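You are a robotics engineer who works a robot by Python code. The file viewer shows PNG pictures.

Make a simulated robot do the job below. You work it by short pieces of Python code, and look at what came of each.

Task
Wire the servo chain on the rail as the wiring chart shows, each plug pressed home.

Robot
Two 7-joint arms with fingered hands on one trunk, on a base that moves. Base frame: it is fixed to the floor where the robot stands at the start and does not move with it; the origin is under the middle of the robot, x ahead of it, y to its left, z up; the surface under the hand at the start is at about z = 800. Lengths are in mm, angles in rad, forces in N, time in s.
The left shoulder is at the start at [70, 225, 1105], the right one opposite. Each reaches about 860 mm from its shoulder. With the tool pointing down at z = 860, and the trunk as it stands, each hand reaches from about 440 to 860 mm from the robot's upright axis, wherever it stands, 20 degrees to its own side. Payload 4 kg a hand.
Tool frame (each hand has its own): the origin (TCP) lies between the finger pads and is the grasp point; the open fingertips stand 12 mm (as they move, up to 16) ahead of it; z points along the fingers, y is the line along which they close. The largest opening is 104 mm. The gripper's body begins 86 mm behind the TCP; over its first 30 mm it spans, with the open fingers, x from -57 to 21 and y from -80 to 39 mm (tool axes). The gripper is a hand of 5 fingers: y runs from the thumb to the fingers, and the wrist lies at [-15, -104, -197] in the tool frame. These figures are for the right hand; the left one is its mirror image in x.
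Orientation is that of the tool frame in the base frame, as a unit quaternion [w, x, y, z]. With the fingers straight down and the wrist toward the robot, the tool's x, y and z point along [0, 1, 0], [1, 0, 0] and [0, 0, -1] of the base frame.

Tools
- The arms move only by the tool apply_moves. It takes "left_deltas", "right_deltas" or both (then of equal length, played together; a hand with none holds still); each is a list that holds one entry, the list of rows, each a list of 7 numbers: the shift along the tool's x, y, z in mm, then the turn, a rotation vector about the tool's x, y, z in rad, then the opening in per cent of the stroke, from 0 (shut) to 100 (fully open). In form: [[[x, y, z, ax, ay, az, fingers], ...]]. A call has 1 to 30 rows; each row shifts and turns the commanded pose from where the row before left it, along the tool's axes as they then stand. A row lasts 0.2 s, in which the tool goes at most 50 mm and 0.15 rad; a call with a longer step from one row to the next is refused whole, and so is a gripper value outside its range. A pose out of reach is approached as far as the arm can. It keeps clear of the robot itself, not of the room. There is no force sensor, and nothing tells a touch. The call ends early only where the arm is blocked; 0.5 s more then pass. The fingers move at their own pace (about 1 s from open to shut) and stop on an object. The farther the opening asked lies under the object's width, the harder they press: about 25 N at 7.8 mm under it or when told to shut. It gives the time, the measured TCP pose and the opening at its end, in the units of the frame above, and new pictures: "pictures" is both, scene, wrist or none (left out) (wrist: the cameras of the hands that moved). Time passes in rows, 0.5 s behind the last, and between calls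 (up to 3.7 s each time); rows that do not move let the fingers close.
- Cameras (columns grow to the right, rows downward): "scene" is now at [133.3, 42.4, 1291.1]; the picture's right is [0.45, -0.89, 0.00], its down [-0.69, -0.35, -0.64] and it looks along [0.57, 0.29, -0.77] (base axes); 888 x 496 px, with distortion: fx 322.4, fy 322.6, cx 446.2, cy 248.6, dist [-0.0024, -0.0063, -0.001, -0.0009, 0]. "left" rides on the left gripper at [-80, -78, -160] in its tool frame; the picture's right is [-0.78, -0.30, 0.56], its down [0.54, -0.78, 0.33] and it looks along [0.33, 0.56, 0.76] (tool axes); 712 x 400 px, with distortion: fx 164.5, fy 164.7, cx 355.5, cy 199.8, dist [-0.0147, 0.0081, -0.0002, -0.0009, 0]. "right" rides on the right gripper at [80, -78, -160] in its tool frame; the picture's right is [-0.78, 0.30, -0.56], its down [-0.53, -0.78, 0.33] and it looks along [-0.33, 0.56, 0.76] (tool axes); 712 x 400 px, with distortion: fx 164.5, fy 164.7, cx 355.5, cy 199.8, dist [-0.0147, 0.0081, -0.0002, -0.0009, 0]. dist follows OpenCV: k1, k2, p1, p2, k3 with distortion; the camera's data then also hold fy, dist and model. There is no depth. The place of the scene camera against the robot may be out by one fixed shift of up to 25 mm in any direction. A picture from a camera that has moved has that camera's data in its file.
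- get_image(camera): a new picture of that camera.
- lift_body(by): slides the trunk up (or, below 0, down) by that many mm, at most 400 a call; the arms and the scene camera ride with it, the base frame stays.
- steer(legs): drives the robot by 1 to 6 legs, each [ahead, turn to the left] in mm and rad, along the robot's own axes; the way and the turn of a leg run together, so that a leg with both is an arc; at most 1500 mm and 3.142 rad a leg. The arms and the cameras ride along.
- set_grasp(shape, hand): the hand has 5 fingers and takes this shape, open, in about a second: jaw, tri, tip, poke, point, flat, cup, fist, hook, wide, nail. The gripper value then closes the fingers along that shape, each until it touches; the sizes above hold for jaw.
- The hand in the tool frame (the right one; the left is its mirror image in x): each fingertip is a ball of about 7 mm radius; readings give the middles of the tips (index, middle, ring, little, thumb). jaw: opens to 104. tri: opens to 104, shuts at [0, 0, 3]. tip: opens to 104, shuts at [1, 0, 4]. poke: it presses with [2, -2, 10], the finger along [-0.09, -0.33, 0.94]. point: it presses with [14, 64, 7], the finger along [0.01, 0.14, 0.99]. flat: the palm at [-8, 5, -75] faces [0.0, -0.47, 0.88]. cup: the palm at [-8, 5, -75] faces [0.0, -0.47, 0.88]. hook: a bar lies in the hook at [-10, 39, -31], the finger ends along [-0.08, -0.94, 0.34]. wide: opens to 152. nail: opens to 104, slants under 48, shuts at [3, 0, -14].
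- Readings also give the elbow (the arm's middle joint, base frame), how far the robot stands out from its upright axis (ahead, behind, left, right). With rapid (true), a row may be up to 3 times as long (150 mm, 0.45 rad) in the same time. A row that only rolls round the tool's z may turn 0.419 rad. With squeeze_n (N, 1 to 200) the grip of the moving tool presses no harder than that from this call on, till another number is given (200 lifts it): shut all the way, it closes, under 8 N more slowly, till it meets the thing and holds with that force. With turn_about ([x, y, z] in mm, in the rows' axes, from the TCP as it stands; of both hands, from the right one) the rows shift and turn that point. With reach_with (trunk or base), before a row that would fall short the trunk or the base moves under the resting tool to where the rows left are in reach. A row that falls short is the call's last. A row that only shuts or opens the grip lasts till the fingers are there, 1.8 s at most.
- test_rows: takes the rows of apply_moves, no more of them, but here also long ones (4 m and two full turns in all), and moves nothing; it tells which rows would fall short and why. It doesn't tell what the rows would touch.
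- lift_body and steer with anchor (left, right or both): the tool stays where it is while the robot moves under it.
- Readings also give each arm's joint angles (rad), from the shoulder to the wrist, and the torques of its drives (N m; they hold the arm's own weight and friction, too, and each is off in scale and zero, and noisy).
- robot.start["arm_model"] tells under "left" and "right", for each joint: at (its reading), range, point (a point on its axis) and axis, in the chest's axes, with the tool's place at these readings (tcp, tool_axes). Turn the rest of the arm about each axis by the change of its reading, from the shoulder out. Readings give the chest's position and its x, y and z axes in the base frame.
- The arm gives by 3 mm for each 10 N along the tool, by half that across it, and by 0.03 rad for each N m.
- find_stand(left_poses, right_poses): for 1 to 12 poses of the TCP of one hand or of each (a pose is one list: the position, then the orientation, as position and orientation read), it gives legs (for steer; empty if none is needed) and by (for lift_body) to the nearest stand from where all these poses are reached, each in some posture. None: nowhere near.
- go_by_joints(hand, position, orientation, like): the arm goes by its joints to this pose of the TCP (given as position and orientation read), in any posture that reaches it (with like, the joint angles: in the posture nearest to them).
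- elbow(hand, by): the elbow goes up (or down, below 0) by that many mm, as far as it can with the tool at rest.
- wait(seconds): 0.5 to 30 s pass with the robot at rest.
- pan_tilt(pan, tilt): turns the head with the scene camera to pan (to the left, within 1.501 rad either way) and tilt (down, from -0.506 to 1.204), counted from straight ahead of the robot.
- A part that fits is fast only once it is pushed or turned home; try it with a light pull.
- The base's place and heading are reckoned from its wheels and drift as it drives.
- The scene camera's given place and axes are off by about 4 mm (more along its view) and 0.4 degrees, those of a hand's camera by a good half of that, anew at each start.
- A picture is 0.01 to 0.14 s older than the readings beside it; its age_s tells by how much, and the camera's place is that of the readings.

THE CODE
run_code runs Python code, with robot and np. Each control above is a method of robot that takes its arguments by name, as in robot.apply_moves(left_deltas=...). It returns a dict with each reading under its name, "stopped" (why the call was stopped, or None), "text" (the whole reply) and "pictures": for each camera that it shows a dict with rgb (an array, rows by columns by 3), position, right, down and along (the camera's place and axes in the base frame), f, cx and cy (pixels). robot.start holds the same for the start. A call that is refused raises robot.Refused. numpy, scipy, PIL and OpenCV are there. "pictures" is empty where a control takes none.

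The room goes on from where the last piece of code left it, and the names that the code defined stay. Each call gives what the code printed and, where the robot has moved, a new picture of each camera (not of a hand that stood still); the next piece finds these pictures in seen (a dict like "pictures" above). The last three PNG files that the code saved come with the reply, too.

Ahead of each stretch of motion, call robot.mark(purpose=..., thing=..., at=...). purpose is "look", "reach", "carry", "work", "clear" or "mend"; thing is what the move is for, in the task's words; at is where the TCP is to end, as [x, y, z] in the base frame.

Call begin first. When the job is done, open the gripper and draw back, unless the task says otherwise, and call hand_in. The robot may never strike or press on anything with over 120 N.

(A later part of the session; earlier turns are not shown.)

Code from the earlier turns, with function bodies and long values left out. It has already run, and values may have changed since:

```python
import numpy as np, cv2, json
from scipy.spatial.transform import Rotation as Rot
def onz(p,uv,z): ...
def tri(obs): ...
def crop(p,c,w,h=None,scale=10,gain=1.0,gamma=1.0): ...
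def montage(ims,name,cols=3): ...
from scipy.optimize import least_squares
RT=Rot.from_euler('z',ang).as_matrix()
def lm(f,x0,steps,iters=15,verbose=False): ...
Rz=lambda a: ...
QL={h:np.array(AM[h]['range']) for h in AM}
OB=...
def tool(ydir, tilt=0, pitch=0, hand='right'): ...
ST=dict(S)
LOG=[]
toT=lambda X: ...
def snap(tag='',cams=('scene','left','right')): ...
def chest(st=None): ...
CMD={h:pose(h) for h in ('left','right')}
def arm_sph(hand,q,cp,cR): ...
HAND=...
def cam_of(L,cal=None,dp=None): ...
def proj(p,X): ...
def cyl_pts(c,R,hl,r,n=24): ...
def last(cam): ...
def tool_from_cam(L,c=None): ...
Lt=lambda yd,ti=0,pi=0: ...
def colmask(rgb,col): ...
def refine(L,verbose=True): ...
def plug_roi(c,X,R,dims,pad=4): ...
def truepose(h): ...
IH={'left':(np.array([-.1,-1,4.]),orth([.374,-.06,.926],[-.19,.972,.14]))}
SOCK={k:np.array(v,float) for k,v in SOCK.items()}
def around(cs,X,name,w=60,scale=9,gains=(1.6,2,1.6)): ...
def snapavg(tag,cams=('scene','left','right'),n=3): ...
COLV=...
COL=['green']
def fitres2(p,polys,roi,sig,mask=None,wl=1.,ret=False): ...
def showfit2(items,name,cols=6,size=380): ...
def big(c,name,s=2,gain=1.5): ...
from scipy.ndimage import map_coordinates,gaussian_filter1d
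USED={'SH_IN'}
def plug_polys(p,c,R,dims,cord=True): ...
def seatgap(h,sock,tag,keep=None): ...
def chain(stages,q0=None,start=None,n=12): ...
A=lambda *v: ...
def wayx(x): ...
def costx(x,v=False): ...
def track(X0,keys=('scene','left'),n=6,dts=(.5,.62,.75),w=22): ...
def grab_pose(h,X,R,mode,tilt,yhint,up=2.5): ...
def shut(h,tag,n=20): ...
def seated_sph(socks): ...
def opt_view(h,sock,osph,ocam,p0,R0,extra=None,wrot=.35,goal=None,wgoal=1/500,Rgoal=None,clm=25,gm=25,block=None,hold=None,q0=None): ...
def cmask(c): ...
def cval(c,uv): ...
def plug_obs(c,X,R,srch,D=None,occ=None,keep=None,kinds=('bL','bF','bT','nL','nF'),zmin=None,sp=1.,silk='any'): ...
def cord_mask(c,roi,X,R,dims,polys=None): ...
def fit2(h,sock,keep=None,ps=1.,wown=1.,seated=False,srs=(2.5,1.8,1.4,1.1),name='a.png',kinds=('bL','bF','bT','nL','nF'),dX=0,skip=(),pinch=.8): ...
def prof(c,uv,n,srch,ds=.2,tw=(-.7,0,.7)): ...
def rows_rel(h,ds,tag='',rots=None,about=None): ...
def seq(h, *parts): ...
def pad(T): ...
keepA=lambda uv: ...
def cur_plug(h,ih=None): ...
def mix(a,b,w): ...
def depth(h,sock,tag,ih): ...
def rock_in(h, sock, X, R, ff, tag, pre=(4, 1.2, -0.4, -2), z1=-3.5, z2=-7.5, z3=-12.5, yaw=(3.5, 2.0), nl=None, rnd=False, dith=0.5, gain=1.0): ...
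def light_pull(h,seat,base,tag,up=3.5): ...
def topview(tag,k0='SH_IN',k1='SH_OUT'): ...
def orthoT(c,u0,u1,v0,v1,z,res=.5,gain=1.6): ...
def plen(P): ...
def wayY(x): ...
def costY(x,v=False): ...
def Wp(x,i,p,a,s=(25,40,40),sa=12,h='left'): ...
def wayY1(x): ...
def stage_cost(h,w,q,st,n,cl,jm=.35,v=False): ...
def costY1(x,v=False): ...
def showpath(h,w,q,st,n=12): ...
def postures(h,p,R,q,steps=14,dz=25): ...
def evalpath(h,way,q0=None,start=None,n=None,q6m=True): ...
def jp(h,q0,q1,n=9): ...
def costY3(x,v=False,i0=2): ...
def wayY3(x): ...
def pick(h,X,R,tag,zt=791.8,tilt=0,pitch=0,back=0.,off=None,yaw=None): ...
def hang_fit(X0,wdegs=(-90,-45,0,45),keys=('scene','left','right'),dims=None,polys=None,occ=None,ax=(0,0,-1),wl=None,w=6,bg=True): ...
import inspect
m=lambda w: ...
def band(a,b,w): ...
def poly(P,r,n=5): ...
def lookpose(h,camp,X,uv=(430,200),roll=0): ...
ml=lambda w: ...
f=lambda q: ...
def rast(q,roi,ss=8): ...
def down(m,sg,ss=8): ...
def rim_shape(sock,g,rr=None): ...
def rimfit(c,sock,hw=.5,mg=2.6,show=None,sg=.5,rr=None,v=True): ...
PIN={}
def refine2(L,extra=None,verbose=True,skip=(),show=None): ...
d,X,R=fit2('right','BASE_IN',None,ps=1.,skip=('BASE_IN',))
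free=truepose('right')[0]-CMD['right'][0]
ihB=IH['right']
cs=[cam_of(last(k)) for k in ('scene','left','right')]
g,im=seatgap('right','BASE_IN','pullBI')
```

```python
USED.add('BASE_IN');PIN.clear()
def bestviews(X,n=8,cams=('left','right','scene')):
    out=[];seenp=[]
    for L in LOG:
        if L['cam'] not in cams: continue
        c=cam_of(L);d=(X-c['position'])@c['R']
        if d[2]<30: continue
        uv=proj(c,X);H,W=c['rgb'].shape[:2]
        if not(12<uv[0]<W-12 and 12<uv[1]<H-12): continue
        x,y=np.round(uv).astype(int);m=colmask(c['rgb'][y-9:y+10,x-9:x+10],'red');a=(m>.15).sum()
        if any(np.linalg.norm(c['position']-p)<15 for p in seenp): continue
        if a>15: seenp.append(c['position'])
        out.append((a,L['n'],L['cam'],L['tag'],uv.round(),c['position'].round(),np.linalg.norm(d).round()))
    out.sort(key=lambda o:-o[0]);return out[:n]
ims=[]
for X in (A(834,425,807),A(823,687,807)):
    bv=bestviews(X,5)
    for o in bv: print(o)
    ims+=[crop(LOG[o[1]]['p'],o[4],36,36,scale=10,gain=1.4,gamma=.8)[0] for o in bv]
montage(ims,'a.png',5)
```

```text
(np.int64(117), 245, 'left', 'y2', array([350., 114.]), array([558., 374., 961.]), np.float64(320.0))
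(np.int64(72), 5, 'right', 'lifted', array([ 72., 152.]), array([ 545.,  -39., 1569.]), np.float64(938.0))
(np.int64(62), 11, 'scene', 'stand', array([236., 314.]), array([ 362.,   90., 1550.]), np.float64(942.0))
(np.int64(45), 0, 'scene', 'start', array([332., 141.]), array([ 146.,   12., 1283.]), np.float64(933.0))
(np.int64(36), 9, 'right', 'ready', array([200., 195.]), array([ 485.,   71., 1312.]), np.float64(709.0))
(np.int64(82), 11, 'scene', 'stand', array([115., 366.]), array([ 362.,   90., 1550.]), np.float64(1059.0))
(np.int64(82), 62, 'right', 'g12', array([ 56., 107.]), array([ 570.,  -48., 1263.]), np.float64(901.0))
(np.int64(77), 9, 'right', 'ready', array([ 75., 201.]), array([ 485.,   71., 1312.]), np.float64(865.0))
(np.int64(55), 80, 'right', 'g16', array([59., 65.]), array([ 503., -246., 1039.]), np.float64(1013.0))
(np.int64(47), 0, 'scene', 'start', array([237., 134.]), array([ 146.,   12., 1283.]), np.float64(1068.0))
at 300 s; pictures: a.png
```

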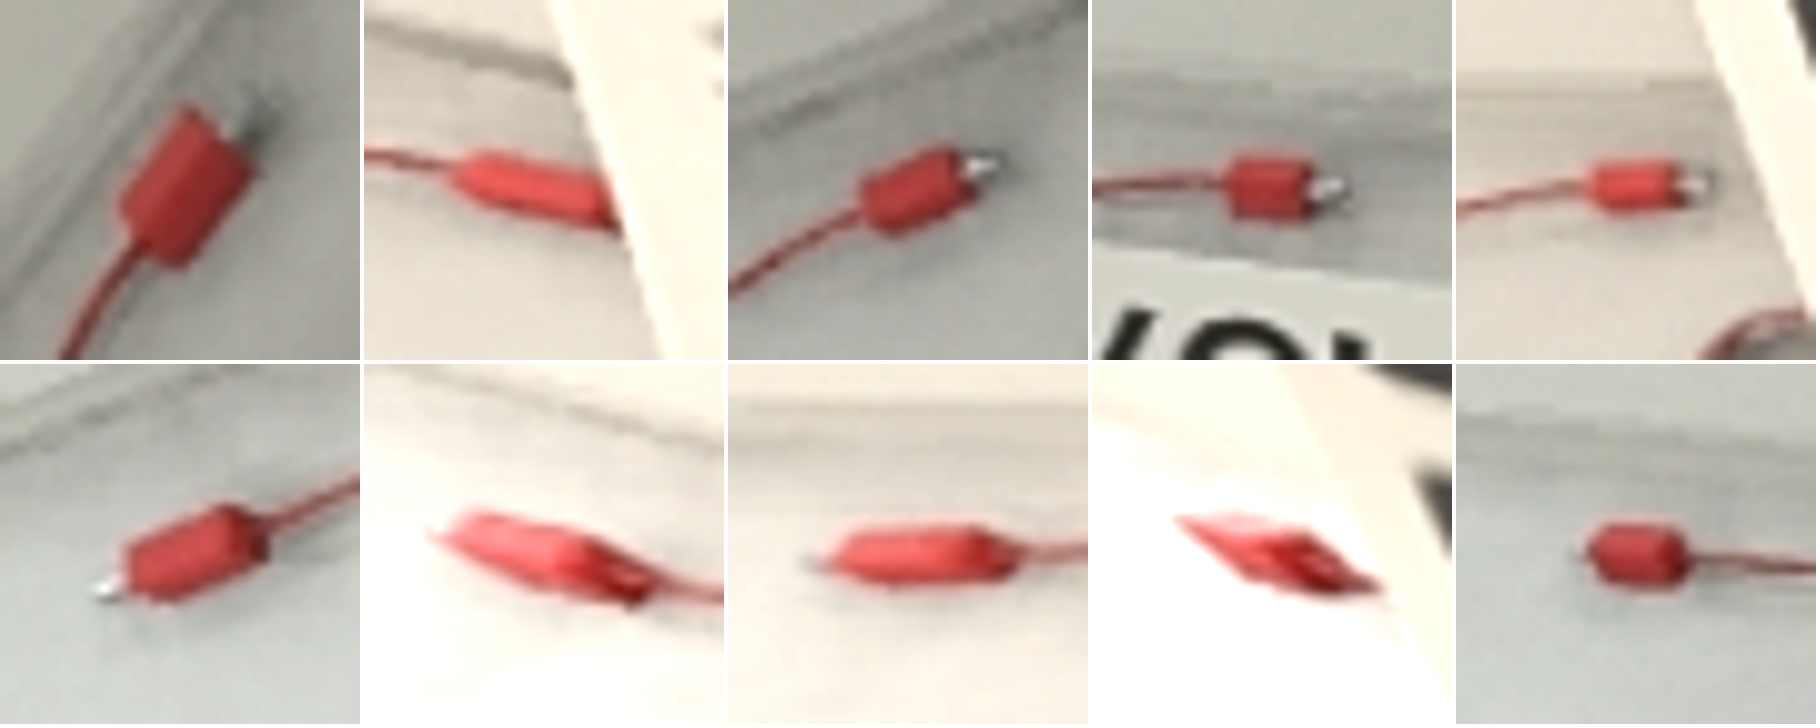

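```python
def red_polys(p,c,R,dims,cord=True):
    P=plug_polys(p,c,R,dims,cord);out=[];done=False;L,W,T_,nl,nw,nt,rr=dims
    for l,q in P:
        if l in (7,8,9):
            if not done: out.append((8,cyl_pts(c+R[:,0]*(L+nl)/2,R,nl/2,nw/2,16)));done=True
        else: out.append((l,q))
    return out
COL[0]='red';print(COLV)
def fit_dims(ns,X0,hd,D0,name):
    cs=[refine(LOG[n],False) for n in ns];cs=[dict(c) for c in cs]
    x=np.zeros(9+2*(len(cs)-1));mk=lambda x:(np.r_[X0[:2]+x[:2],800+(D0[2]+x[5])/2],Rz(np.radians(hd)+x[2]),[D0[0]+x[3],D0[1]+x[4],D0[2]+x[5],D0[3]+x[6],D0[4]+x[7],D0[4]+x[7],0])
    for rep in range(3):
        X,R,D=mk(x);off=lambda x,i:0 if i==0 else cs[i]['R'][:,:2]@x[7+2*i:9+2*i]
        rois=[plug_roi(c,X+off(x,i),R,D,3) for i,c in enumerate(cs)]
        def f(x):
            X,R,D=mk(x);return np.concatenate([fitres2(c,red_polys(c,X+off(x,i),R,D),rois[i],.55,None,.5) for i,c in enumerate(cs)]+[x[8:]*3])
        x,sd,rms=lm(f,x,np.r_[.4,.4,.04,np.ones(len(x)-3)*.4],10)
    X,R,D=mk(x);print(X,'hd %.1f'%(hd+np.degrees(x[2])),np.round(D,2),'sd',sd[:8],'off',x[9:],rms)
    showfit2([(c,red_polys(c,X+off(x,i),R,D),rois[i],.55,np.ones(rois[i][:1:-1],bool)) for i,c in enumerate(cs)],name);return X,R,D
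c=cam_of(LOG[11]);X1=onz(c,A(236,314),807);X2=onz(c,A(115,366),807);print(X1,X2)
r1=fit_dims([11,245,0,9],X1,-90,[22,13.5,13.5,9,5.5],'a.png')
r2=fit_dims([11,0,9],X2,90,[22,13.5,13.5,9,5.5],'b.png')
```

```text
{'green': array([-0.53,  1.  , -0.47]), 'yellow': array([ 0.35,  0.35, -0.7 ]), 'red': array([ 1. , -0.5, -0.5]), 'blue': array([-0.3, -0.7,  1. ])}
[833.89 425.2  807.  ] [822.54 686.88 807.  ]
[832.68 426.15 805.07] hd -88.8 [21.73 13.1  10.13 10.86  1.2   1.2   0.  ] sd [0.07 0.09 0.   0.09 0.12 0.09 1.37 0.22] off [-1.57 -1.66  0.35 -0.62  0.39 -0.58] 3.5704808921994293
[821.28 685.13 805.11] hd 90.1 [22.24 11.87 10.21 10.97  0.02  0.02  0.  ] sd [0.05 0.08 0.   0.09 0.07 0.08 2.66 3.83] off [ 0.39 -0.58  0.5   0.08] 3.773452267638901
at 300 s; pictures: a.png, b.png
```

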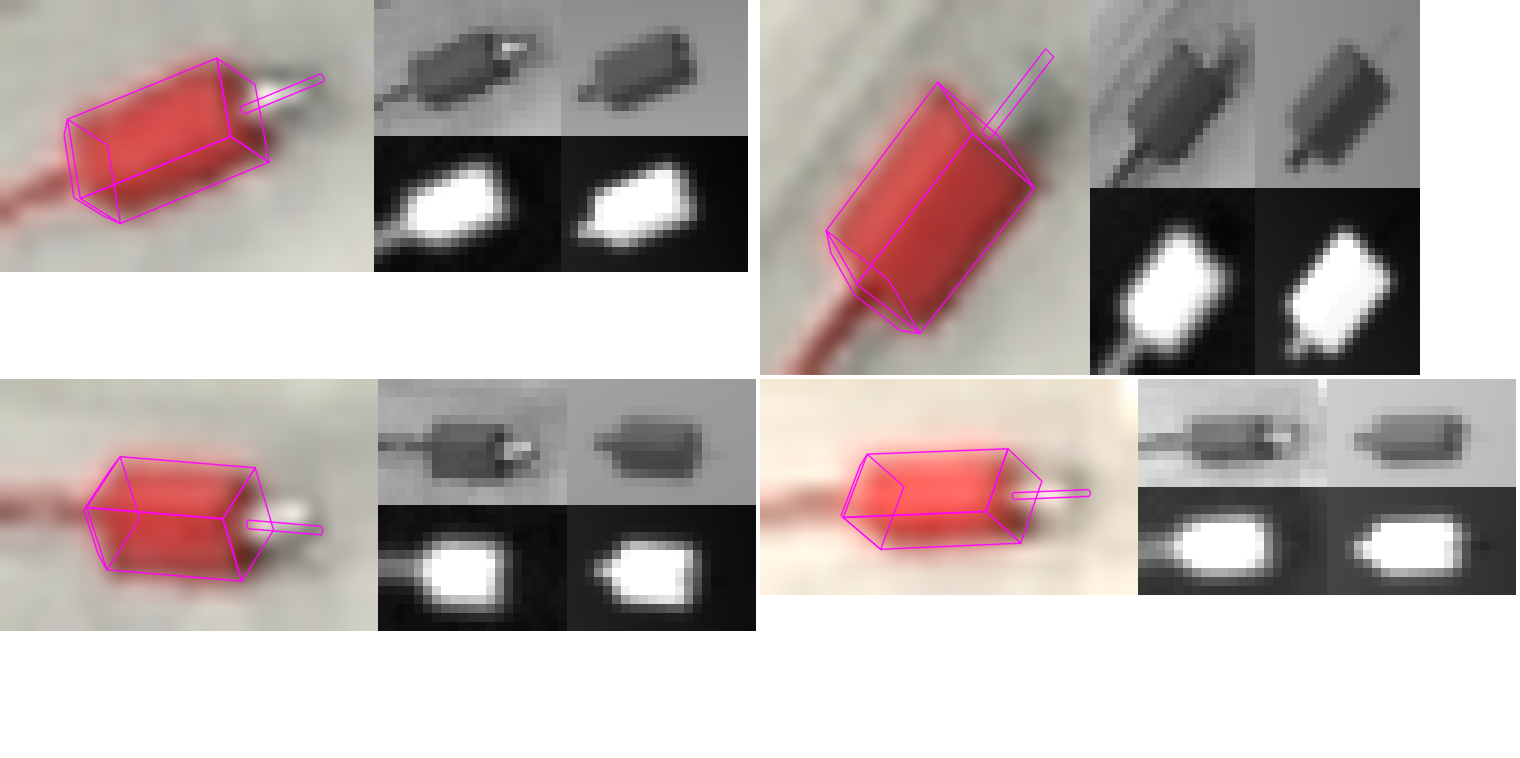

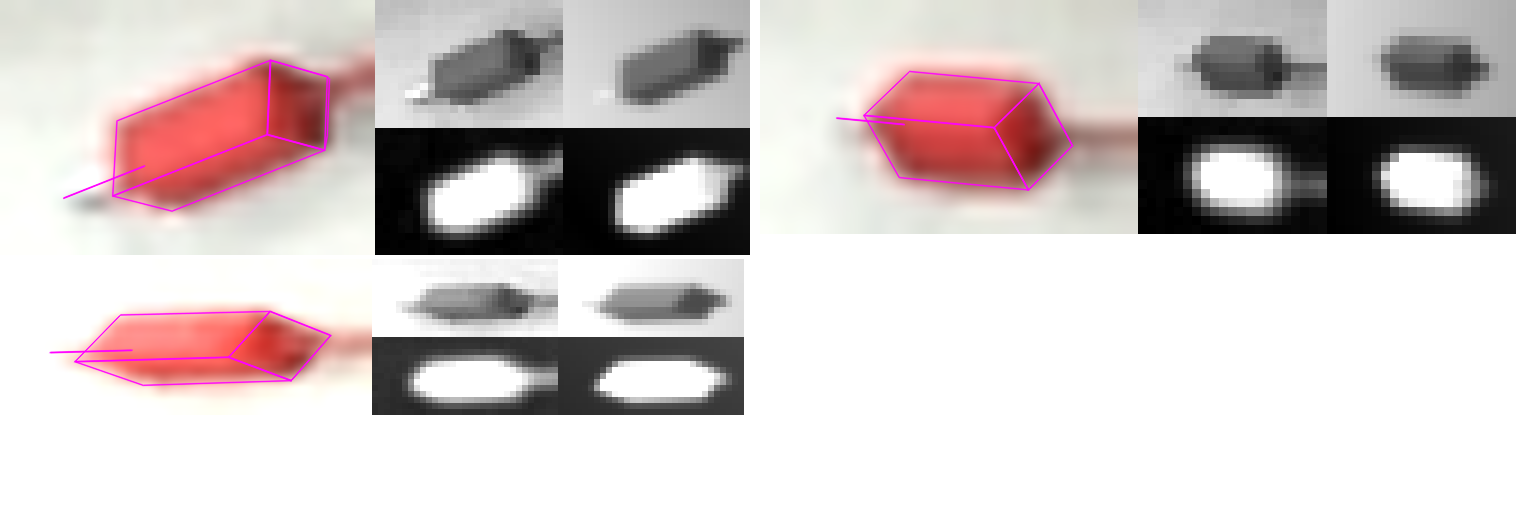

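```python
def rnd_polys(p,c,R,dims,cord=True):
    L,W,T_,nl,nw,nt,rr=dims;o=np.array(p['position']);a=R[:,0];v=o-c;e1=v-a*(v@a);e1/=np.linalg.norm(e1);e2=np.cross(a,e1);r=W/2;ch=1.2
    ring=lambda s,r_,t:c+a*s+r_*(np.cos(t)[:,None]*e1+np.sin(t)[:,None]*e2);tt=np.linspace(0,2*np.pi,24,endpoint=False)
    ed=np.arcsin([-1,-.5,0,.5,1]);front=v@a;s0,s1=-L/2+ch,L/2
    far=[(3+i,np.r_[ring(s0,r,np.linspace(ed[i],ed[i+1],5)),ring(s1,r,np.linspace(ed[i],ed[i+1],5))]) for i in range(4)]
    capF=[(1,ring(s1,r,tt))];capB=[(2,np.r_[ring(s0,r,tt),ring(-L/2,r-ch,tt)])]
    ne=np.arcsin([-1,-1/3,1/3,1]);nose=[(7+i,np.r_[ring(s1,nw/2,np.r_[np.linspace(ne[i],ne[i+1],4),np.pi-np.linspace(ne[i],ne[i+1],4)]),ring(s1+nl,nw/2,np.r_[np.linspace(ne[i],ne[i+1],4),np.pi-np.linspace(ne[i],ne[i+1],4)])]) for i in range(3)]
    cd=[(10,cyl_pts(c-a*(L+6)/2,R,3,1.6,8))] if cord else []
    return (cd+capB+far+capF+nose) if front>L/2 else (nose+far+capB+cd) if front<-L/2 else (cd+capB+nose+far)
def fit_dims2(ns,X0,hd,D0,name,polys,rnd):
    cs=[dict(refine(LOG[n],False)) for n in ns]
    x=np.zeros(9+2*(len(cs)-1))
    def mk(x):
        W=D0[1]+x[4];T_=W if rnd else D0[2]+x[5];return np.r_[X0[:2]+x[:2],800+T_/2],Rz(np.radians(hd)+x[2]),[D0[0]+x[3],W,T_,D0[3]+x[6],D0[4]+x[7],D0[4]+x[7],0]
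    for rep in range(3):
        X,R,D=mk(x);off=lambda x,i:0 if i==0 else cs[i]['R'][:,:2]@x[7+2*i:9+2*i]
        rois=[plug_roi(c,X0+off(x,i),R,[22,15,15,9,5,5,0],3) for i,c in enumerate(cs)]
        def f(x):
            X,R,D=mk(x);return np.concatenate([fitres2(c,polys(c,X+off(x,i),R,D),rois[i],.55,None,.5) for i,c in enumerate(cs)]+[x[8:]*3,x[6:8]*15,x[5:6]])
        x,sd,rms=lm(f,x,np.r_[.4,.4,.04,np.ones(len(x)-3)*.4],10)
    X,R,D=mk(x);print(X,'hd %.1f'%(hd+np.degrees(x[2])),np.round(D,2),'off',x[9:],'rms %.2f'%rms)
    if name: showfit2([(c,polys(c,X+off(x,i),R,D),rois[i],.55,np.ones(rois[i][:1:-1],bool)) for i,c in enumerate(cs)],name)
    return X,R,D
for ns,X0,hd,nm in (([11,245,0,9],X1,-90,'a.png'),([11,0,9,62],X2,90,'b.png')):
    fit_dims2(ns,X0,hd,[22,12.5,11,9,5.5],None,red_polys,False)
    fit_dims2(ns,X0,hd,[22,15,15,9,5.5],nm,rnd_polys,True)
```

```text
[832.57 425.92 805.15] hd -88.6 [22.03 12.83 10.29  9.14  4.82  4.82  0.  ] off [-1.61 -1.54  0.13 -0.61  0.38 -0.63] rms 3.55
[831.15 423.73 808.22] hd -87.3 [21.19 16.45 16.45  9.04  4.63  4.63  0.  ] off [-0.94  1.23  0.57  1.51  1.48 -0.39] rms 3.48
[821.21 684.62 805.2 ] hd 90.6 [23.   11.85 10.4   8.7   5.13  5.13  0.  ] off [ 0.32 -0.48  0.32  0.1  -0.86 -0.2 ] rms 3.75
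[819.79 683.23 807.98] hd 92.4 [17.79 15.96 15.96  8.87  5.48  5.48  0.  ] off [0.77 0.79 2.87 0.12 3.61 0.53] rms 4.18
at 300 s; pictures: a.png, b.png
```

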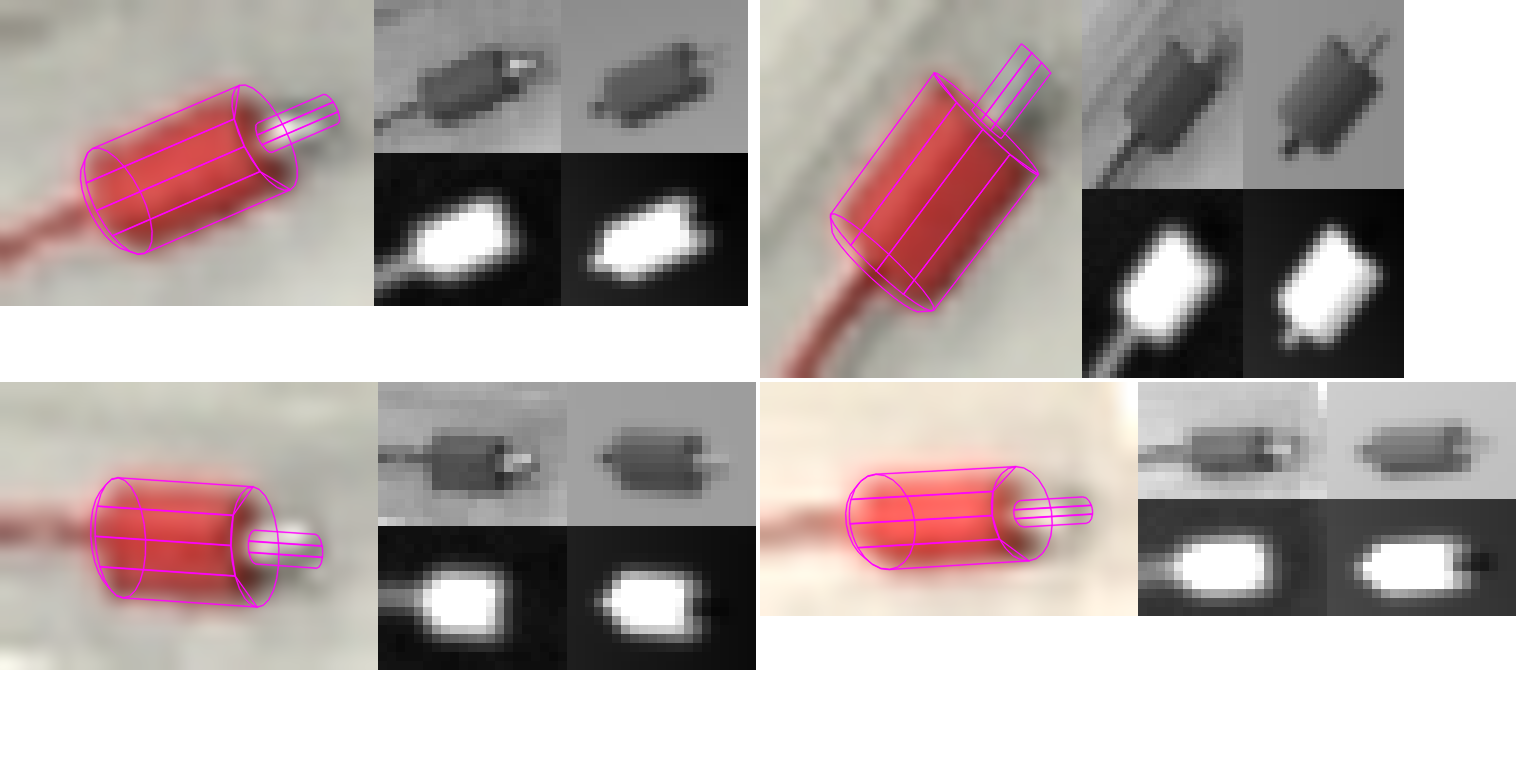

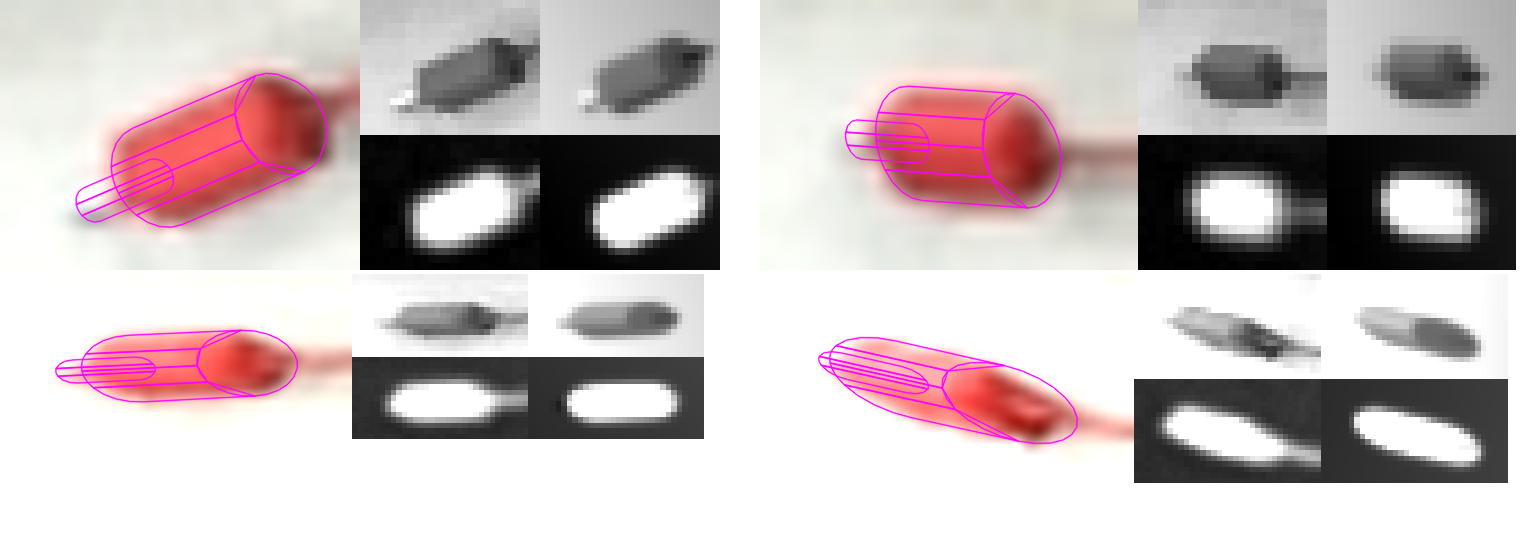

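```python
DR=[22,12,11.5,9,5.2,5.2,0]
def eul(h,R):
    y=R[:,1];yd=np.degrees(np.arctan2(y[1],y[0]));pt=np.degrees(np.arcsin(y[2]));R0=tool(yd,0,pt,h);M=R0.T@R;return np.round([yd,np.degrees(np.arctan2(M[0,2],M[0,0]))*(1 if h=='right' else -1),pt])
print(eul('left',Lt(-75,16,6)),eul('right',tool(3,20,35)))
seen_=set()
for L in LOG:
    if L['tag'] in seen_ or not(L['tag'][:1] in 'gby') : continue
    seen_.add(L['tag']);st=L['st'];t=L['tag']
    if t[0]=='g' and t[1:3].isdigit() and int(t[1:3])>13: continue
    txt='%-8s'%t
    for h in ('left','right'):
        if h+'_position' not in st: continue
        p=toT(st[h+'_position']);R=RT.T@Rot.from_quat(np.roll(st[h+'_orientation'],-1)).as_matrix();txt+=' | %s %s %s %s %.0f'%(h[0],p.round(),eul(h,R),st.get(h+'_shape'),st[h+'_opening'])
    print(txt)
print(list(ST.keys()));print(QL['left'].T,QL['right'].T);print(HAND)
```

```text
[-75.  16.   6.] [ 3. 20. 35.]
g1       | l [ 737.  451. 1422.] [-14.  -0.   0.] jaw 104 | r [ 688. -292.  950.] [-83.   4.   0.] nail 30
g2       | l [ 738.  451. 1422.] [-14.  -0.   0.] jaw 104 | r [ 683. -297.  811.] [-82.   0.   0.] nail 25
g3       | l [ 738.  451. 1420.] [-14.  -0.   0.] jaw 104 | r [ 682. -298.  792.] [-82.   0.   0.] nail 17
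g4       | l [ 739.  451. 1422.] [-14.  -0.   0.] jaw 104 | r [ 681. -296.  823.] [-82.   0.   0.] nail 10
g5       | l [ 739.  451. 1422.] [-14.  -0.   0.] jaw 104 | r [ 713.   22. 1344.] [ 0. 30. 15.] nail 10
g5b      | l [ 739.  451. 1422.] [-14.  -0.   0.] jaw 104 | r [ 713.   22. 1344.] [ 0. 30. 15.] nail 10
g6       | l [ 717.   51. 1144.] [ 0. 23. -4.] tip 98 | r [ 714.   21. 1344.] [ 0. 30. 15.] nail 10
g7       | l [ 723.  -21. 1132.] [ 2. 22. -4.] tip 45 | r [ 713.   20. 1344.] [ 0. 30. 15.] nail 10
g7b      | l [ 723.  -21. 1132.] [ 2. 22. -4.] tip 45 | r [ 713.   20. 1344.] [ 0. 30. 15.] nail 10
g8       | l [ 722.  -22. 1134.] [ 2. 22. -4.] tip 11 | r [ 713.   20. 1344.] [ 0. 30. 15.] nail 10
g8b      | l [ 722.  -22. 1134.] [ 2. 22. -4.] tip 11 | r [ 713.   20. 1344.] [ 0. 30. 15.] nail 10
g9       | l [ 721.  152. 1213.] [-5. 12.  8.] tip 10 | r [ 709.    6. 1323.] [-0. 62. 10.] nail 10
g10      | l [ 721.  151. 1213.] [-5. 12.  8.] tip 10 | r [ 709.    6. 1323.] [-0. 62. 10.] tip 94
g10c     | l [ 721.  151. 1213.] [-5. 12.  8.] tip 10 | r [ 709.    6. 1323.] [-0. 62. 10.] tip 94
g11      | l [ 649.  -58. 1251.] [-63.  12.   8.] tip 10 | r [ 599. -139. 1080.] [-6. 28. -0.] tip 36
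g12      | l [ 649.  -57. 1251.] [-63.  12.   8.] tip 10 | r [ 607.  -70. 1074.] [-11.  21. -11.] tip 27
g12b     | l [ 650.  -58. 1251.] [-63.  12.   8.] tip 10 | r [ 607.  -70. 1074.] [-10.  21. -11.] tip 27
g13      | l [ 650.  -58. 1251.] [-63.  12.   8.] tip 10 | r [ 610.  -64. 1073.] [-11.  26. -12.] tip 20
blue0    | l [ 588. -163.  854.] [-90.  22.  -0.] tip 10 | r [ 657. -307.  860.] [ 6. -3. 46.] tip 22
b2       | l [ 725.  -46. 1112.] [-45.  25.  -0.] tip 46 | r [ 685. -353.  817.] [-93.   0.   0.] nail 25
b4       | l [ 725.  -46. 1112.] [-45.  25.  -0.] tip 46 | r [ 690. -351.  825.] [-93.   0.  -0.] nail 10
b5       | l [ 725.  -46. 1112.] [-45.  25.  -0.] tip 46 | r [ 702. -123. 1426.] [-45.  59.   3.] nail 10
b5b      | l [ 725.  -46. 1112.] [-45.  25.  -0.] tip 46 | r [ 702. -123. 1426.] [-45.  59.   3.] nail 10
b5c      | l [ 725.  -46. 1112.] [-45.  25.  -0.] tip 46 | r [ 703. -123. 1426.] [-45.  59.   3.] nail 10
b6       | l [ 680. -142. 1092.] [-48.  24.  -2.] tip 41 | r [ 703. -123. 1426.] [-45.  59.   3.] nail 10
b7       | l [ 680. -142. 1092.] [-48.  24.  -2.] tip 8 | r [ 703. -123. 1426.] [-45.  59.   3.] nail 10
b8       | l [ 716.  -51. 1345.] [-56.  14.   6.] tip 8 | r [ 659. -202. 1310.] [-28.  60.   0.] nail 10
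b8b      | l [ 716.  -51. 1345.] [-56.  14.   6.] tip 8 | r [ 659. -202. 1310.] [-28.  60.   0.] nail 10
b9       | l [ 715.  -51. 1344.] [-56.  14.   6.] tip 8 | r [ 659. -202. 1311.] [-28.  60.   0.] tip 104
b10      | l [ 715.  -51. 1344.] [-56.  14.   6.] tip 8 | r [ 671. -176. 1045.] [ 8. 28.  0.] tip 38
b10b     | l [ 715.  -51. 1344.] [-56.  14.   6.] tip 8 | r [ 671. -176. 1045.] [ 8. 28.  0.] tip 38
b10c     | l [ 715.  -51. 1344.] [-56.  14.   6.] tip 8 | r [ 671. -176. 1045.] [ 8. 28.  0.] tip 38
b10d     | l [ 715.  -51. 1344.] [-56.  14.   6.] tip 8 | r [ 671. -176. 1045.] [ 8. 28.  0.] tip 38
b11      | l [ 724.  -74. 1343.] [-92.  14.   6.] tip 8 | r [ 696. -104. 1064.] [22. 26. -4.] tip 38
b11b     | l [ 724.  -74. 1344.] [-92.  14.   6.] tip 8 | r [ 696. -104. 1064.] [22. 26. -4.] tip 38
b12      | l [ 724.  -73. 1344.] [-92.  14.   6.] tip 8 | r [ 690.  -75. 1059.] [15. 25. -3.] tip 30
b13      | l [ 724.  -73. 1344.] [-92.  14.   6.] tip 8 | r [ 688.  -74. 1058.] [15. 25. -3.] tip 8
b14      | l [590. -53. 874.] [-85.  26.   3.] tip 8 | r [ 674. -177.  889.] [ 3. 20. 35.] tip 7
b14b     | l [590. -53. 874.] [-85.  26.   3.] tip 8 | r [ 674. -177.  889.] [ 3. 20. 35.] tip 7
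b15      | l [ 634. -174.  872.] [-82. -13.  11.] tip 16 | r [ 551. -208. 1005.] [-3. 28.  3.] tip 7
b15b     | l [ 634. -174.  872.] [-82. -13.  11.] tip 16 | r [ 551. -208. 1005.] [-3. 28.  3.] tip 7
b16      | l [ 634. -174.  872.] [-82. -13.  11.] tip 13 | r [ 583. -256.  870.] [-7. 29.  2.] tip 7
y2       | l [639. 485. 817.] [ -0. -10.   0.] nail 30 | r [ 687.  -72. 1095.] [15. 27.  0.] tip 34
y4       | l [641. 493. 825.] [ -1. -10.   0.] nail 10 | r [ 687.  -72. 1094.] [15. 27.  0.] tip 34
y5       | l [ 637.   15. 1399.] [-75.  16.   6.] nail 10 | r [ 687.  -72. 1094.] [15. 27.  0.] tip 34
y5b      | l [ 637.   15. 1399.] [-75.  16.   6.] nail 10 | r [ 687.  -72. 1094.] [15. 27.  0.] tip 34
y5c      | l [ 637.   15. 1399.] [-75.  16.   6.] nail 10 | r [ 687.  -72. 1094.] [15. 27.  0.] tip 34
y6       | l [ 637.   15. 1399.] [-75.  16.   6.] nail 10 | r [ 674.   20. 1092.] [12. 26. -1.] tip 29
y7       | l [ 637.   15. 1399.] [-75.  16.   6.] nail 10 | r [ 674.   19. 1092.] [12. 26. -1.] tip 4
y8       | l [ 656.  135. 1305.] [-86.  25.   6.] nail 10 | r [ 678.  -33. 1342.] [ 0. 26. 14.] tip 4
y8b      | l [ 656.  135. 1305.] [-86.  25.   6.] nail 10 | r [ 678.  -33. 1342.] [ 0. 26. 14.] tip 4
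y_hang   | l [ 655.  135. 1305.] [-86.  25.   6.] tip 104 | r [ 677.  -30. 1342.] [ 0. 26. 14.] tip 4
y_hang2  | l [ 655.  135. 1305.] [-86.  25.   6.] tip 104 | r [ 677.  -30. 1342.] [ 0. 26. 14.] tip 4
y_regrab | l [ 621.    8. 1072.] [-89.  36.  -6.] tip 41 | r [ 623.  -33. 1342.] [ 0. 26. 14.] tip 4
y_grabA  | l [ 626.   -2. 1068.] [-97.  34.  -4.] tip 9 | r [ 623.  -33. 1342.] [ 0. 26. 14.] tip 5
y_down   | l [576.  26. 965.] [-82.  18.  -2.] tip 8 | r [ 667.  -96. 1037.] [ 2. 25. 17.] tip 5
y_hover  | l [585.  29. 875.] [-80.  19.  -6.] tip 8 | r [627. -89. 878.] [13. 20. 33.] tip 5
['stopped', 'text', 'clock', 'left_position', 'left_orientation', 'left_opening', 'left_shape', 'left_fingertips', 'left_joint angles', 'left_joint torques', 'left_elbow', 'right_position', 'right_orientation', 'right_opening', 'right_shape', 'right_fingertips', 'right_joint angles', 'right_joint torques', 'right_elbow', 'trunk travel left (down, up)', 'robot x, y, heading', 'stands out', 'chest position', 'chest axes', 'head pan, tilt', 'pictures', 'arm_model', 'taken', "right joints allow a turn about the tool's z of", "left joints allow a turn about the tool's z of"]
[[-1.15 -0.4  -2.57  0.03 -2.86 -2.01 -3.  ]
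 [ 2.97  2.57  2.57  2.51  2.86  2.01  3.  ]] [[-1.15 -0.4  -2.57  0.03 -2.86 -2.01 -3.  ]
 [ 2.97  2.57  2.57  2.51  2.86  2.01  3.  ]]
[[ -15.   -104.   -197.     41.  ]
 [ -15.    -84.5  -171.     38.5 ]
 [ -15.    -65.   -145.     36.  ]
 [   0.    -50.   -122.     24.  ]
 [   0.67  -30.67 -104.     22.67]
 [   1.33  -11.33  -86.     21.33]
 [   2.      8.    -68.     20.  ]
 [ -35.    -50.   -122.     24.  ]
 [ -36.    -30.67 -104.     22.67]
 [ -37.    -11.33  -86.     21.33]
 [ -38.      8.    -68.     20.  ]
 [   2.    -50.   -100.     22.  ]
 [   1.    -47.5   -75.     19.  ]
 [   0.    -45.    -50.     16.  ]
 [   0.    -45.    -50.     12.  ]
 [   0.    -37.75  -36.75   10.75]
 [   0.    -30.5   -23.5     9.5 ]
 [   0.    -23.25  -10.25    8.25]
 [   0.    -16.      3.      7.  ]
 [   6.     15.    -60.     11.  ]
 [   5.5    25.5   -44.     10.5 ]
 [   5.     36.    -28.     10.  ]
 [   5.     36.    -28.      9.  ]
 [   3.67   29.33  -17.67    8.33]
 [   2.33   22.67   -7.33    7.67]
 [   1.     16.      3.      7.  ]
 [ -12.     28.    -28.     11.  ]
 [ -23.33   25.33  -32.     10.67]
 [ -34.67   22.67  -36.     10.33]
 [ -46.     20.    -40.     10.  ]
 [ -10.      3.    -30.      9.  ]
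 [ -20.      2.    -35.      9.  ]
 [ -30.      1.    -40.      9.  ]
 [ -40.      0.    -45.      9.  ]
 [  83.    -84.   -168.     22.  ]
 [  45.    -80.   -165.     12.  ]]
at 300 s; pictures: none, as the robot has not moved
```

```python
from scipy.ndimage import distance_transform_edt
from scipy.interpolate import CubicSpline
snapavg('y_cord')
def trace(col,P0,keys=('scene','left','right'),thr=.12,name='a.png',it=3):
    cs=[refine(last(k),False) for k in keys];DT=[]
    for c in cs:
        m=colmask(c['rgb'],col)>thr;DT.append(distance_transform_edt(~m)-.5*distance_transform_edt(m))
    P0=np.array(P0,float);n=len(P0);t=np.linspace(0,n-1,60);vis_=None
    def cur(x): return CubicSpline(np.arange(n),np.r_[P0[:1],x.reshape(-1,3),P0[-1:]],bc_type=((1,A(0,0,45)),(1,A(0,0,-45))))(t)
    x=P0[1:-1].ravel()
    for sc in (12,5,2):
        def f(x):
            Q=cur(x);r=[]
            for c,D in zip(cs,DT):
                uv=proj(c,Q);H,W=D.shape;ok=(uv[:,0]>0)&(uv[:,0]<W-1)&(uv[:,1]>0)&(uv[:,1]<H-1);r.append(np.where(ok,map_coordinates(D,uv.T[::-1],order=1,mode='nearest')+2,2)/sc)
            d=np.linalg.norm(np.diff(Q,axis=0),axis=1)
            return np.concatenate(r+[(d-d.mean())*.15,np.diff(Q,2,axis=0).ravel()*.3])
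        x=least_squares(f,x,loss='soft_l1',diff_step=1e-4).x
    Q=cur(x);ims=[]
    for c in cs:
        im=np.clip((c['rgb']/255.*1.6)**.8*255,0,255).astype(np.uint8).copy()
        for q in proj(c,Q): cv2.circle(im,(int(round(q[0])),int(round(q[1]))),1,(255,0,255),-1)
        ims.append(im)
    montage(ims,name,2);print('length %.0f'%np.linalg.norm(np.diff(Q,axis=0),axis=1).sum());return Q
YC_=trace('yellow',[(584,28.7,856),(572,36,900),(555,30,940),(545,0,962),(550,-45,955),(562,-90,925),(578,-128,890),(584,-138.5,858)])
print(YC_[::4].round())
```

```text
length 318
[[ 584.   29.  856.]
 [ 581.   29.  878.]
 [ 574.   31.  899.]
 [ 566.   31.  917.]
 [ 560.   28.  934.]
 [ 556.   18.  952.]
 [ 552.    6.  965.]
 [ 549.   -5.  963.]
 [ 549.  -17.  949.]
 [ 557.  -37.  936.]
 [ 571.  -65.  926.]
 [ 580.  -91.  915.]
 [ 583. -111.  900.]
 [ 583. -126.  885.]
 [ 584. -136.  872.]]
at 300 s; pictures: a.png
```

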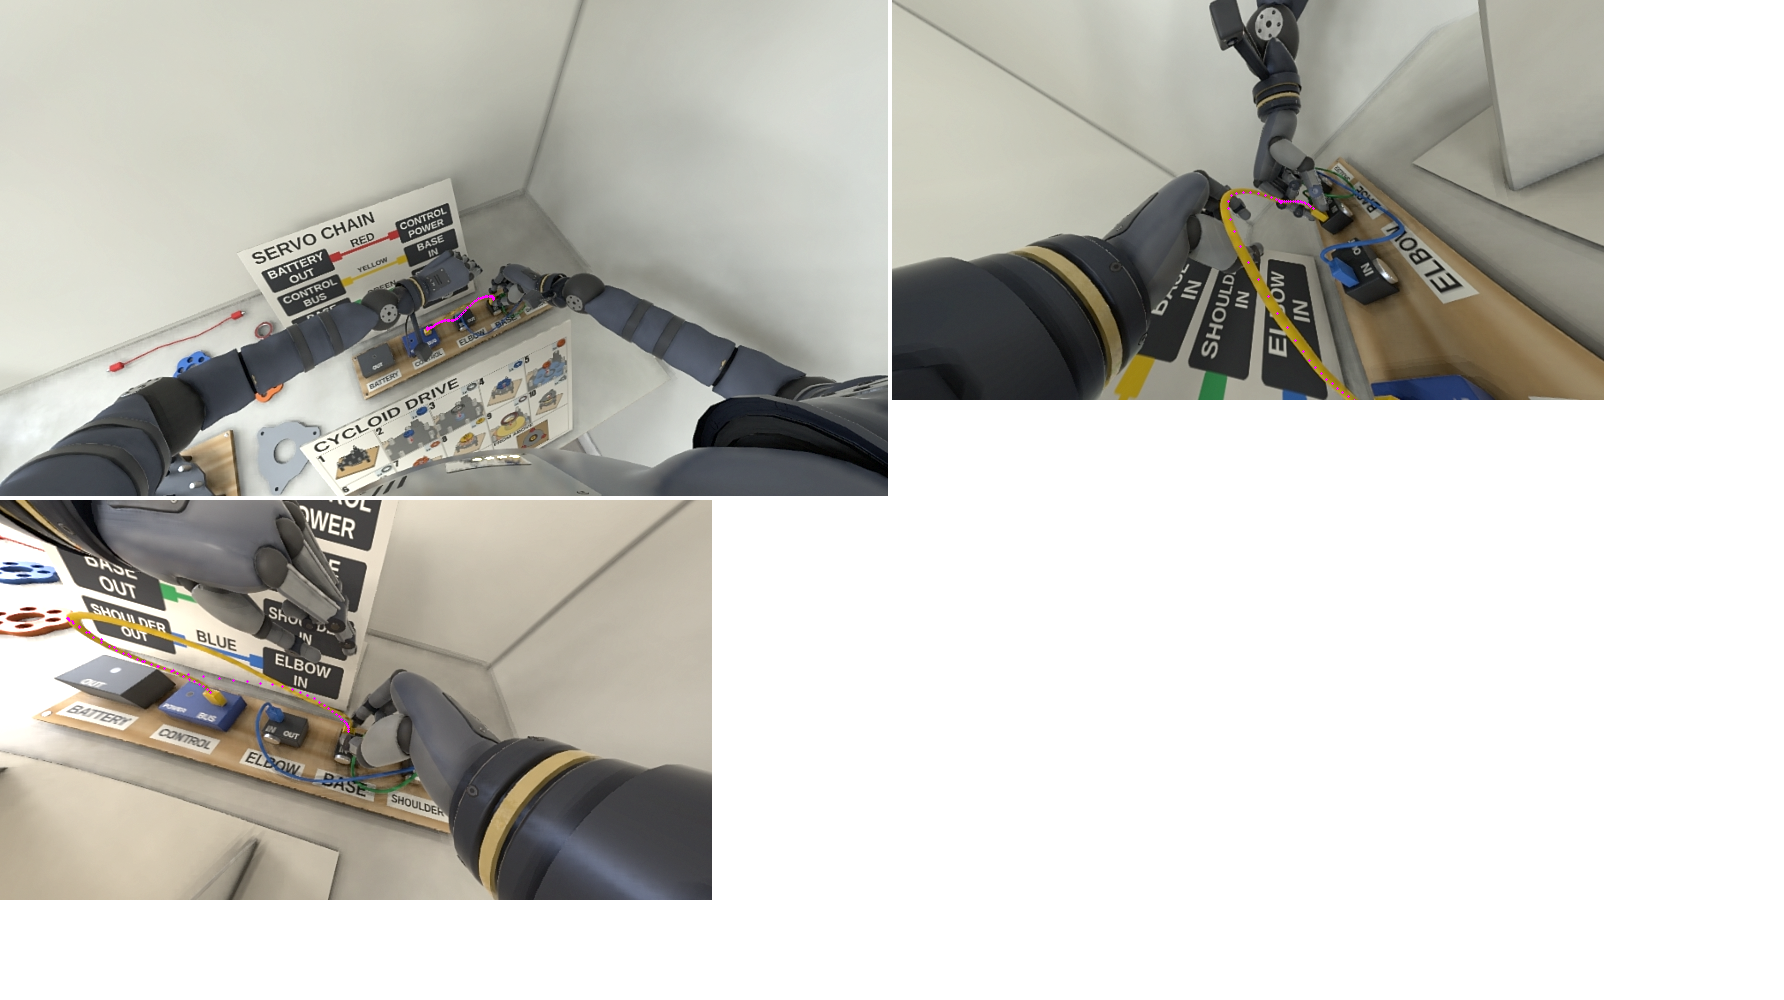

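```python
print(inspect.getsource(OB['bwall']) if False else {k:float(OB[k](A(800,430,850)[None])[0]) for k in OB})
Ls={L['cam']:L for L in LOG if L['tag']=='resume'};cs=[refine(Ls[k],False) for k in ('scene','right','left')];pt,Rt=tool_from_cam(Ls['left'])
for nm,a,b in (('PIP',(612,250),(495,390)),('DIP',(605,302),(468,413)),('MCP',(535,172),(452,305))):
    X,e=tri([(cs[0],(A(*a)+.5)/2-.5),(cs[1],(A(*b)+.5)/2-.5)]);print(nm,(X-pt)@Rt,e)
for t in ('y2','y4','b2','g2','g3'):
    L=[L for L in LOG if L['tag']==t][0];h='left' if t[0]=='y' else 'right';print(t,L['st'][h+'_opening'],L['st'][h+'_fingertips'])
ims=[]
for L in LOG:
    if L['tag']=='y2':
        c=cam_of(L);print(L['n'],L['cam'],proj(c,A(639,485,830)))
        if L['cam']=='scene': ims.append(crop(c,proj(c,A(639,485,830)),120,120,scale=6,gain=1.5)[0])
        if L['cam']=='left': big(c,'b.png')
montage([crop(cs[0],(280,135),130,130,scale=6,gain=1.5)[0],crop(cs[1],(220,180),100,100,scale=8,gain=1.5)[0]]+ims[:1],'a.png',3)
```

```text
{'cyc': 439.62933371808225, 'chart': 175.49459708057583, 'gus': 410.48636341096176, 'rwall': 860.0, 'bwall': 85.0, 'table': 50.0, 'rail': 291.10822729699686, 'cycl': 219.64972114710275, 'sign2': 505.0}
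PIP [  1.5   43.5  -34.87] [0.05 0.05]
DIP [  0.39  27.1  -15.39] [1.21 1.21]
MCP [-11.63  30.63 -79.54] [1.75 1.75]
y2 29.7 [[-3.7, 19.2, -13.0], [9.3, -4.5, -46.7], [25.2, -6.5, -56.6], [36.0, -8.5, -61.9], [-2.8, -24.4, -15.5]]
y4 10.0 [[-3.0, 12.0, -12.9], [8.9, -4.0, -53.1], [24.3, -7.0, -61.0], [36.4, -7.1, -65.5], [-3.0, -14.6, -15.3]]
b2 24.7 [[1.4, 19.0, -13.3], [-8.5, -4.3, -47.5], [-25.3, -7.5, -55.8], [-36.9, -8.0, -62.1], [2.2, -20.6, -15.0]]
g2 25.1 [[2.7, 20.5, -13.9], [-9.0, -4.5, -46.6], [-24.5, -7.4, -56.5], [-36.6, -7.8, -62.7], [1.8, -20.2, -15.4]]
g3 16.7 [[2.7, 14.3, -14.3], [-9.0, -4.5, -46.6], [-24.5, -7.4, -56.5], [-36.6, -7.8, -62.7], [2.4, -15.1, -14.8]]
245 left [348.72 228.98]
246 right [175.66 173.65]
at 300 s; pictures: b.png
```

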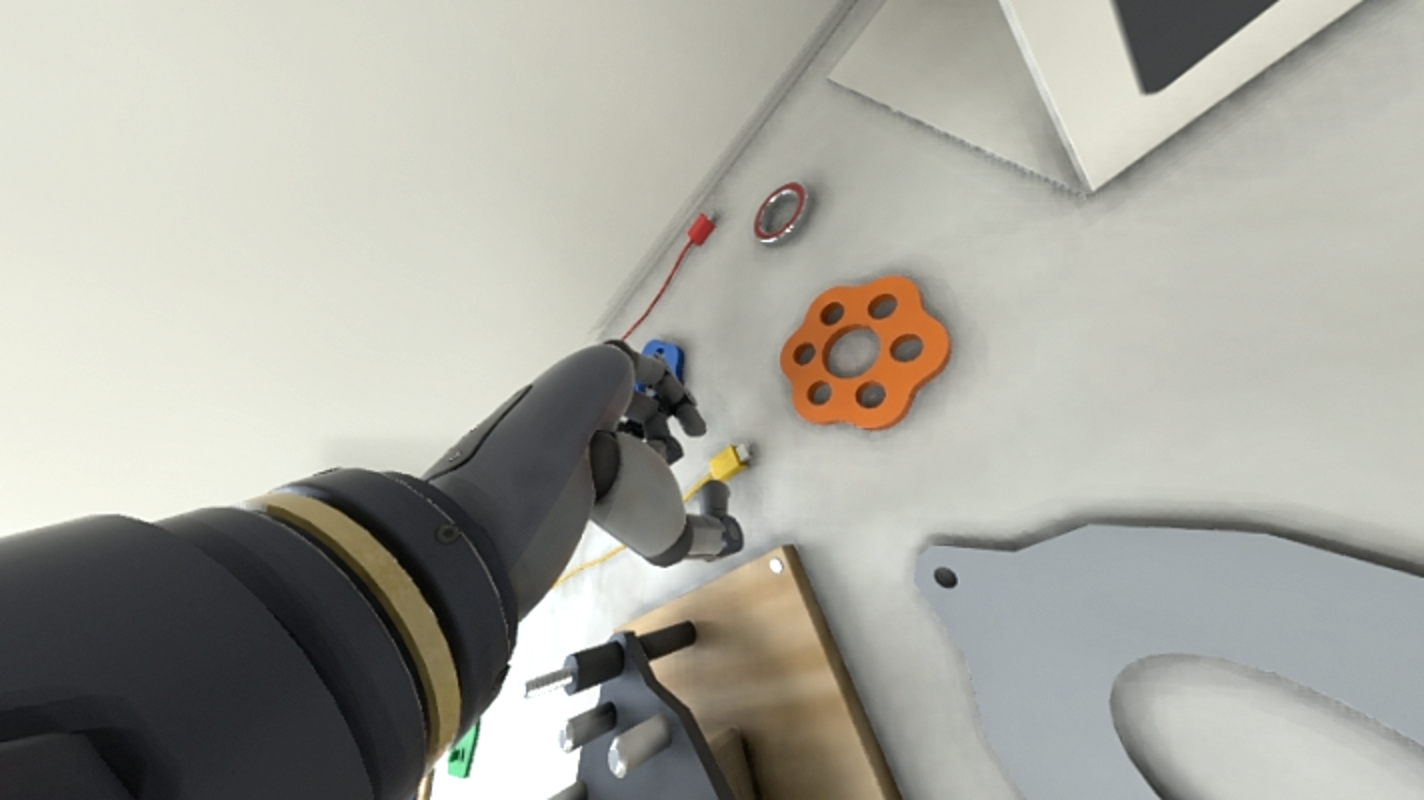

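```python
c=cam_of(last('scene'))
for v in (330,420,550,690,760):
    us=np.arange(840,900,.5);P_=np.c_[us,np.full(len(us),v),np.full(len(us),800)];I=np.mean([map_coordinates(c['rgb'].mean(2),proj(c,P_+[0,dv,0]).T[::-1],order=1) for dv in range(-20,21,2)],0)
    print(v,np.round(I[::6]).astype(int))
R2=A(821.2,685,805.8);Rp=Lt(0,0,6)
ph=A(817,688,815)
stg=[('out',{'left':[(A(622,-10,917),ml(.35)),(A(625,150,945),Lt(-80,0,8)),(A(660,420,930),Lt(-40,0,8)),(A(745,650,890),Lt(0,0,6))],'right':[(A(594,-150,890),CMD['right'][1]),(A(625,-150,1010),tool(0,25,2)),(A(650,-20,1100),tool(5,26,0))]}),
('hover',{'left':[(A(805,685,850),Rp),(ph,Rp),(A(819,688,792),Rp)]}),
('lift',{'left':[(A(815,680,830),Rp),(A(803,540,990),Lt(-10,0,8)),(A(795,450,1110),Lt(-25,0,5)),(A(745,330,1290),Lt(-50,0,0)),(A(680,110,1340),Lt(-75,5,6))]}),
('catch',{'right':[(A(645,100,1108),tool(10,26,0))]}),
('swap',{'left':[(A(680,170,1320),Lt(-80,5,6)),(A(670,215,1270),Lt(-85,10,6))],'right':[(A(640,60,1200),tool(5,26,8)),(A(635,70,1290),tool(0,26,14))]}),
('regrab',{'left':[(A(665,170,1170),Lt(-88,18,3)),(A(635,105,1085),Lt(-90,23,0))]}),
]
q,cur=chain(stg,n=20)
```

```text
330 [ 77 108 118 117 118 103  68  55  53  52  50  49  47  46  44  42  41  39  36  35]
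420 [ 71  74  89  98  99  99  99  98  95  87  87  96 104 102 101 110 121 122 121 122]
550 [127 125 122 120 116 114 112 110 107  96  93 106 113 108 115 129 129 129 129 129]
690 [128 129 127 126 123 120 117 116 113 102 101 115 119 115 126 136 135 135 135 135]
760 [141 139 136 132 129 126 124 124 120 105 104 119 123 118 131 139 138 138 138 138]
out | l cl 26 cyc jm -0.17 q -0.43 1.36 -0.38 1.31 1.23 0.02 0.33 | r cl 16 rwall jm 0.35 q 0.49 0.58 -0.69 2.16 0.76 -1.28 0.80 | gap 42
hover left FAIL [ 0.56  0.83 -1.7   0.12  0.48  0.56  1.48]
at 300 s; pictures: none, as the robot has not moved
```

```python
cp,cR=chest();sp=arm_sph('left',ST['left_joint angles'],cp,cR);print('shoulder',sp[0],'elbow',sp[6],'wrist',sp[-1]);print(ST['trunk travel left (down, up)'])
for X in (A(821.2,685,806.3),A(832.6,426,806.3)):
  for yaw in (0,15):
    for tl in (0,-10,-20,-28):
        for pt_ in (6,):
            Rp=Lt(yaw,tl,pt_);p=X-Rp@[-2.6,-1.2,-14.5];w=p+Rp@[15,-104,-197]
            e=evalpath('left',[(A(622,-10,917),ml(.35),0),(A(625,150,945),Lt(-80,0,8),0),(A(660,400,930),Lt(-40,tl/2,8),0),(p+[-60,-30,70],Rp,0),(p+[0,0,25],Rp,0),(p,Rp,0)],n=24,q6m=False)
            print(X[1],yaw,tl,pt_,'dist %.0f'%np.linalg.norm(w-sp[0,:3]),e[:3],e[3])
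```

```text
shoulder [ 349.1   328.18 1383.64   62.  ] elbow [ 537.78  387.76 1118.83   50.  ] wrist [ 600.98  101.93 1014.8    40.  ]
[-878.0, 62.0]
685.0 0 0 6 dist 655 (-99, 'fail', 0) [ 0.57  0.78 -1.8   0.06  0.55  0.59  1.49]
685.0 0 -10 6 dist 637 (np.float64(18.14991862110628), 'bwall', np.float64(0.28463398119507966)) [ 0.33  0.78 -0.28  0.37  1.96 -0.32 -1.33]
685.0 0 -20 6 dist 624 (np.float64(18.0440159218565), 'bwall', np.float64(0.33301378854687413)) [ 0.25  0.84 -0.51  0.6   0.86 -0.1  -0.06]
685.0 0 -28 6 dist 618 (np.float64(17.93196754675614), 'bwall', np.float64(0.36017257171755357)) [ 0.17  0.69 -0.04  0.67  0.14 -0.21  0.13]
685.0 15 0 6 dist 637 (np.float64(18.806286244245598), 'bwall', np.float64(0.2559895042258903)) [ 0.32  0.76 -0.18  0.38  1.73 -0.31 -0.9 ]
685.0 15 -10 6 dist 625 (np.float64(18.14620023181169), 'bwall', np.float64(0.3130952437505834)) [ 0.23  0.76 -0.18  0.58  0.76 -0.25  0.01]
685.0 15 -20 6 dist 619 (np.float64(17.48362878904777), 'bwall', np.float64(0.3525677473794747)) [ 0.21  0.64  0.08  0.66  0.07 -0.35  0.31]
685.0 15 -28 6 dist 619 (np.float64(16.965323897004055), 'bwall', np.float64(0.374084519757361)) [ 0.24  0.57  0.17  0.66 -0.33 -0.41  0.47]
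426.0 0 0 6 dist 557 (np.float64(6.81491974641358), 'bwall', np.float64(0.36771275505531864)) [ 0.06  0.47 -0.04  1.17  0.36 -0.51  0.2 ]
426.0 0 -10 6 dist 551 (np.float64(-1.1383591060504692), 'chart', np.float64(0.356616205229649)) [ 0.07  0.38  0.    1.2  -0.   -0.59  0.31]
426.0 0 -20 6 dist 551 (np.float64(-15.567722551510538), 'chart', np.float64(0.3691608192795651)) [ 0.08  0.29  0.02  1.2  -0.32 -0.65  0.39]
426.0 0 -28 6 dist 556 (np.float64(-4.834876026021995), 'chart', np.float64(0.3809009379593459)) [ 0.11  0.23  0.03  1.17 -0.56 -0.7   0.46]
426.0 15 0 6 dist 551 (np.float64(0.17377920290337912), 'chart', np.float64(0.36915557302060364)) [ 0.07  0.29  0.14  1.21 -0.05 -0.62  0.48]
426.0 15 -10 6 dist 552 (np.float64(-4.132395869704734), 'chart', np.float64(0.3664891923623175)) [ 0.11  0.24  0.11  1.2  -0.32 -0.72  0.57]
426.0 15 -20 6 dist 560 (np.float64(-11.147776517032637), 'chart', np.float64(0.3803917713952931)) [ 0.15  0.2   0.07  1.15 -0.56 -0.81  0.65]
426.0 15 -28 6 dist 570 (np.float64(-21.365382868679344), 'chart', np.float64(0.3782857154595666)) [ 0.2   0.16  0.05  1.08 -0.74 -0.88  0.7 ]
at 300 s; pictures: none, as the robot has not moved
```

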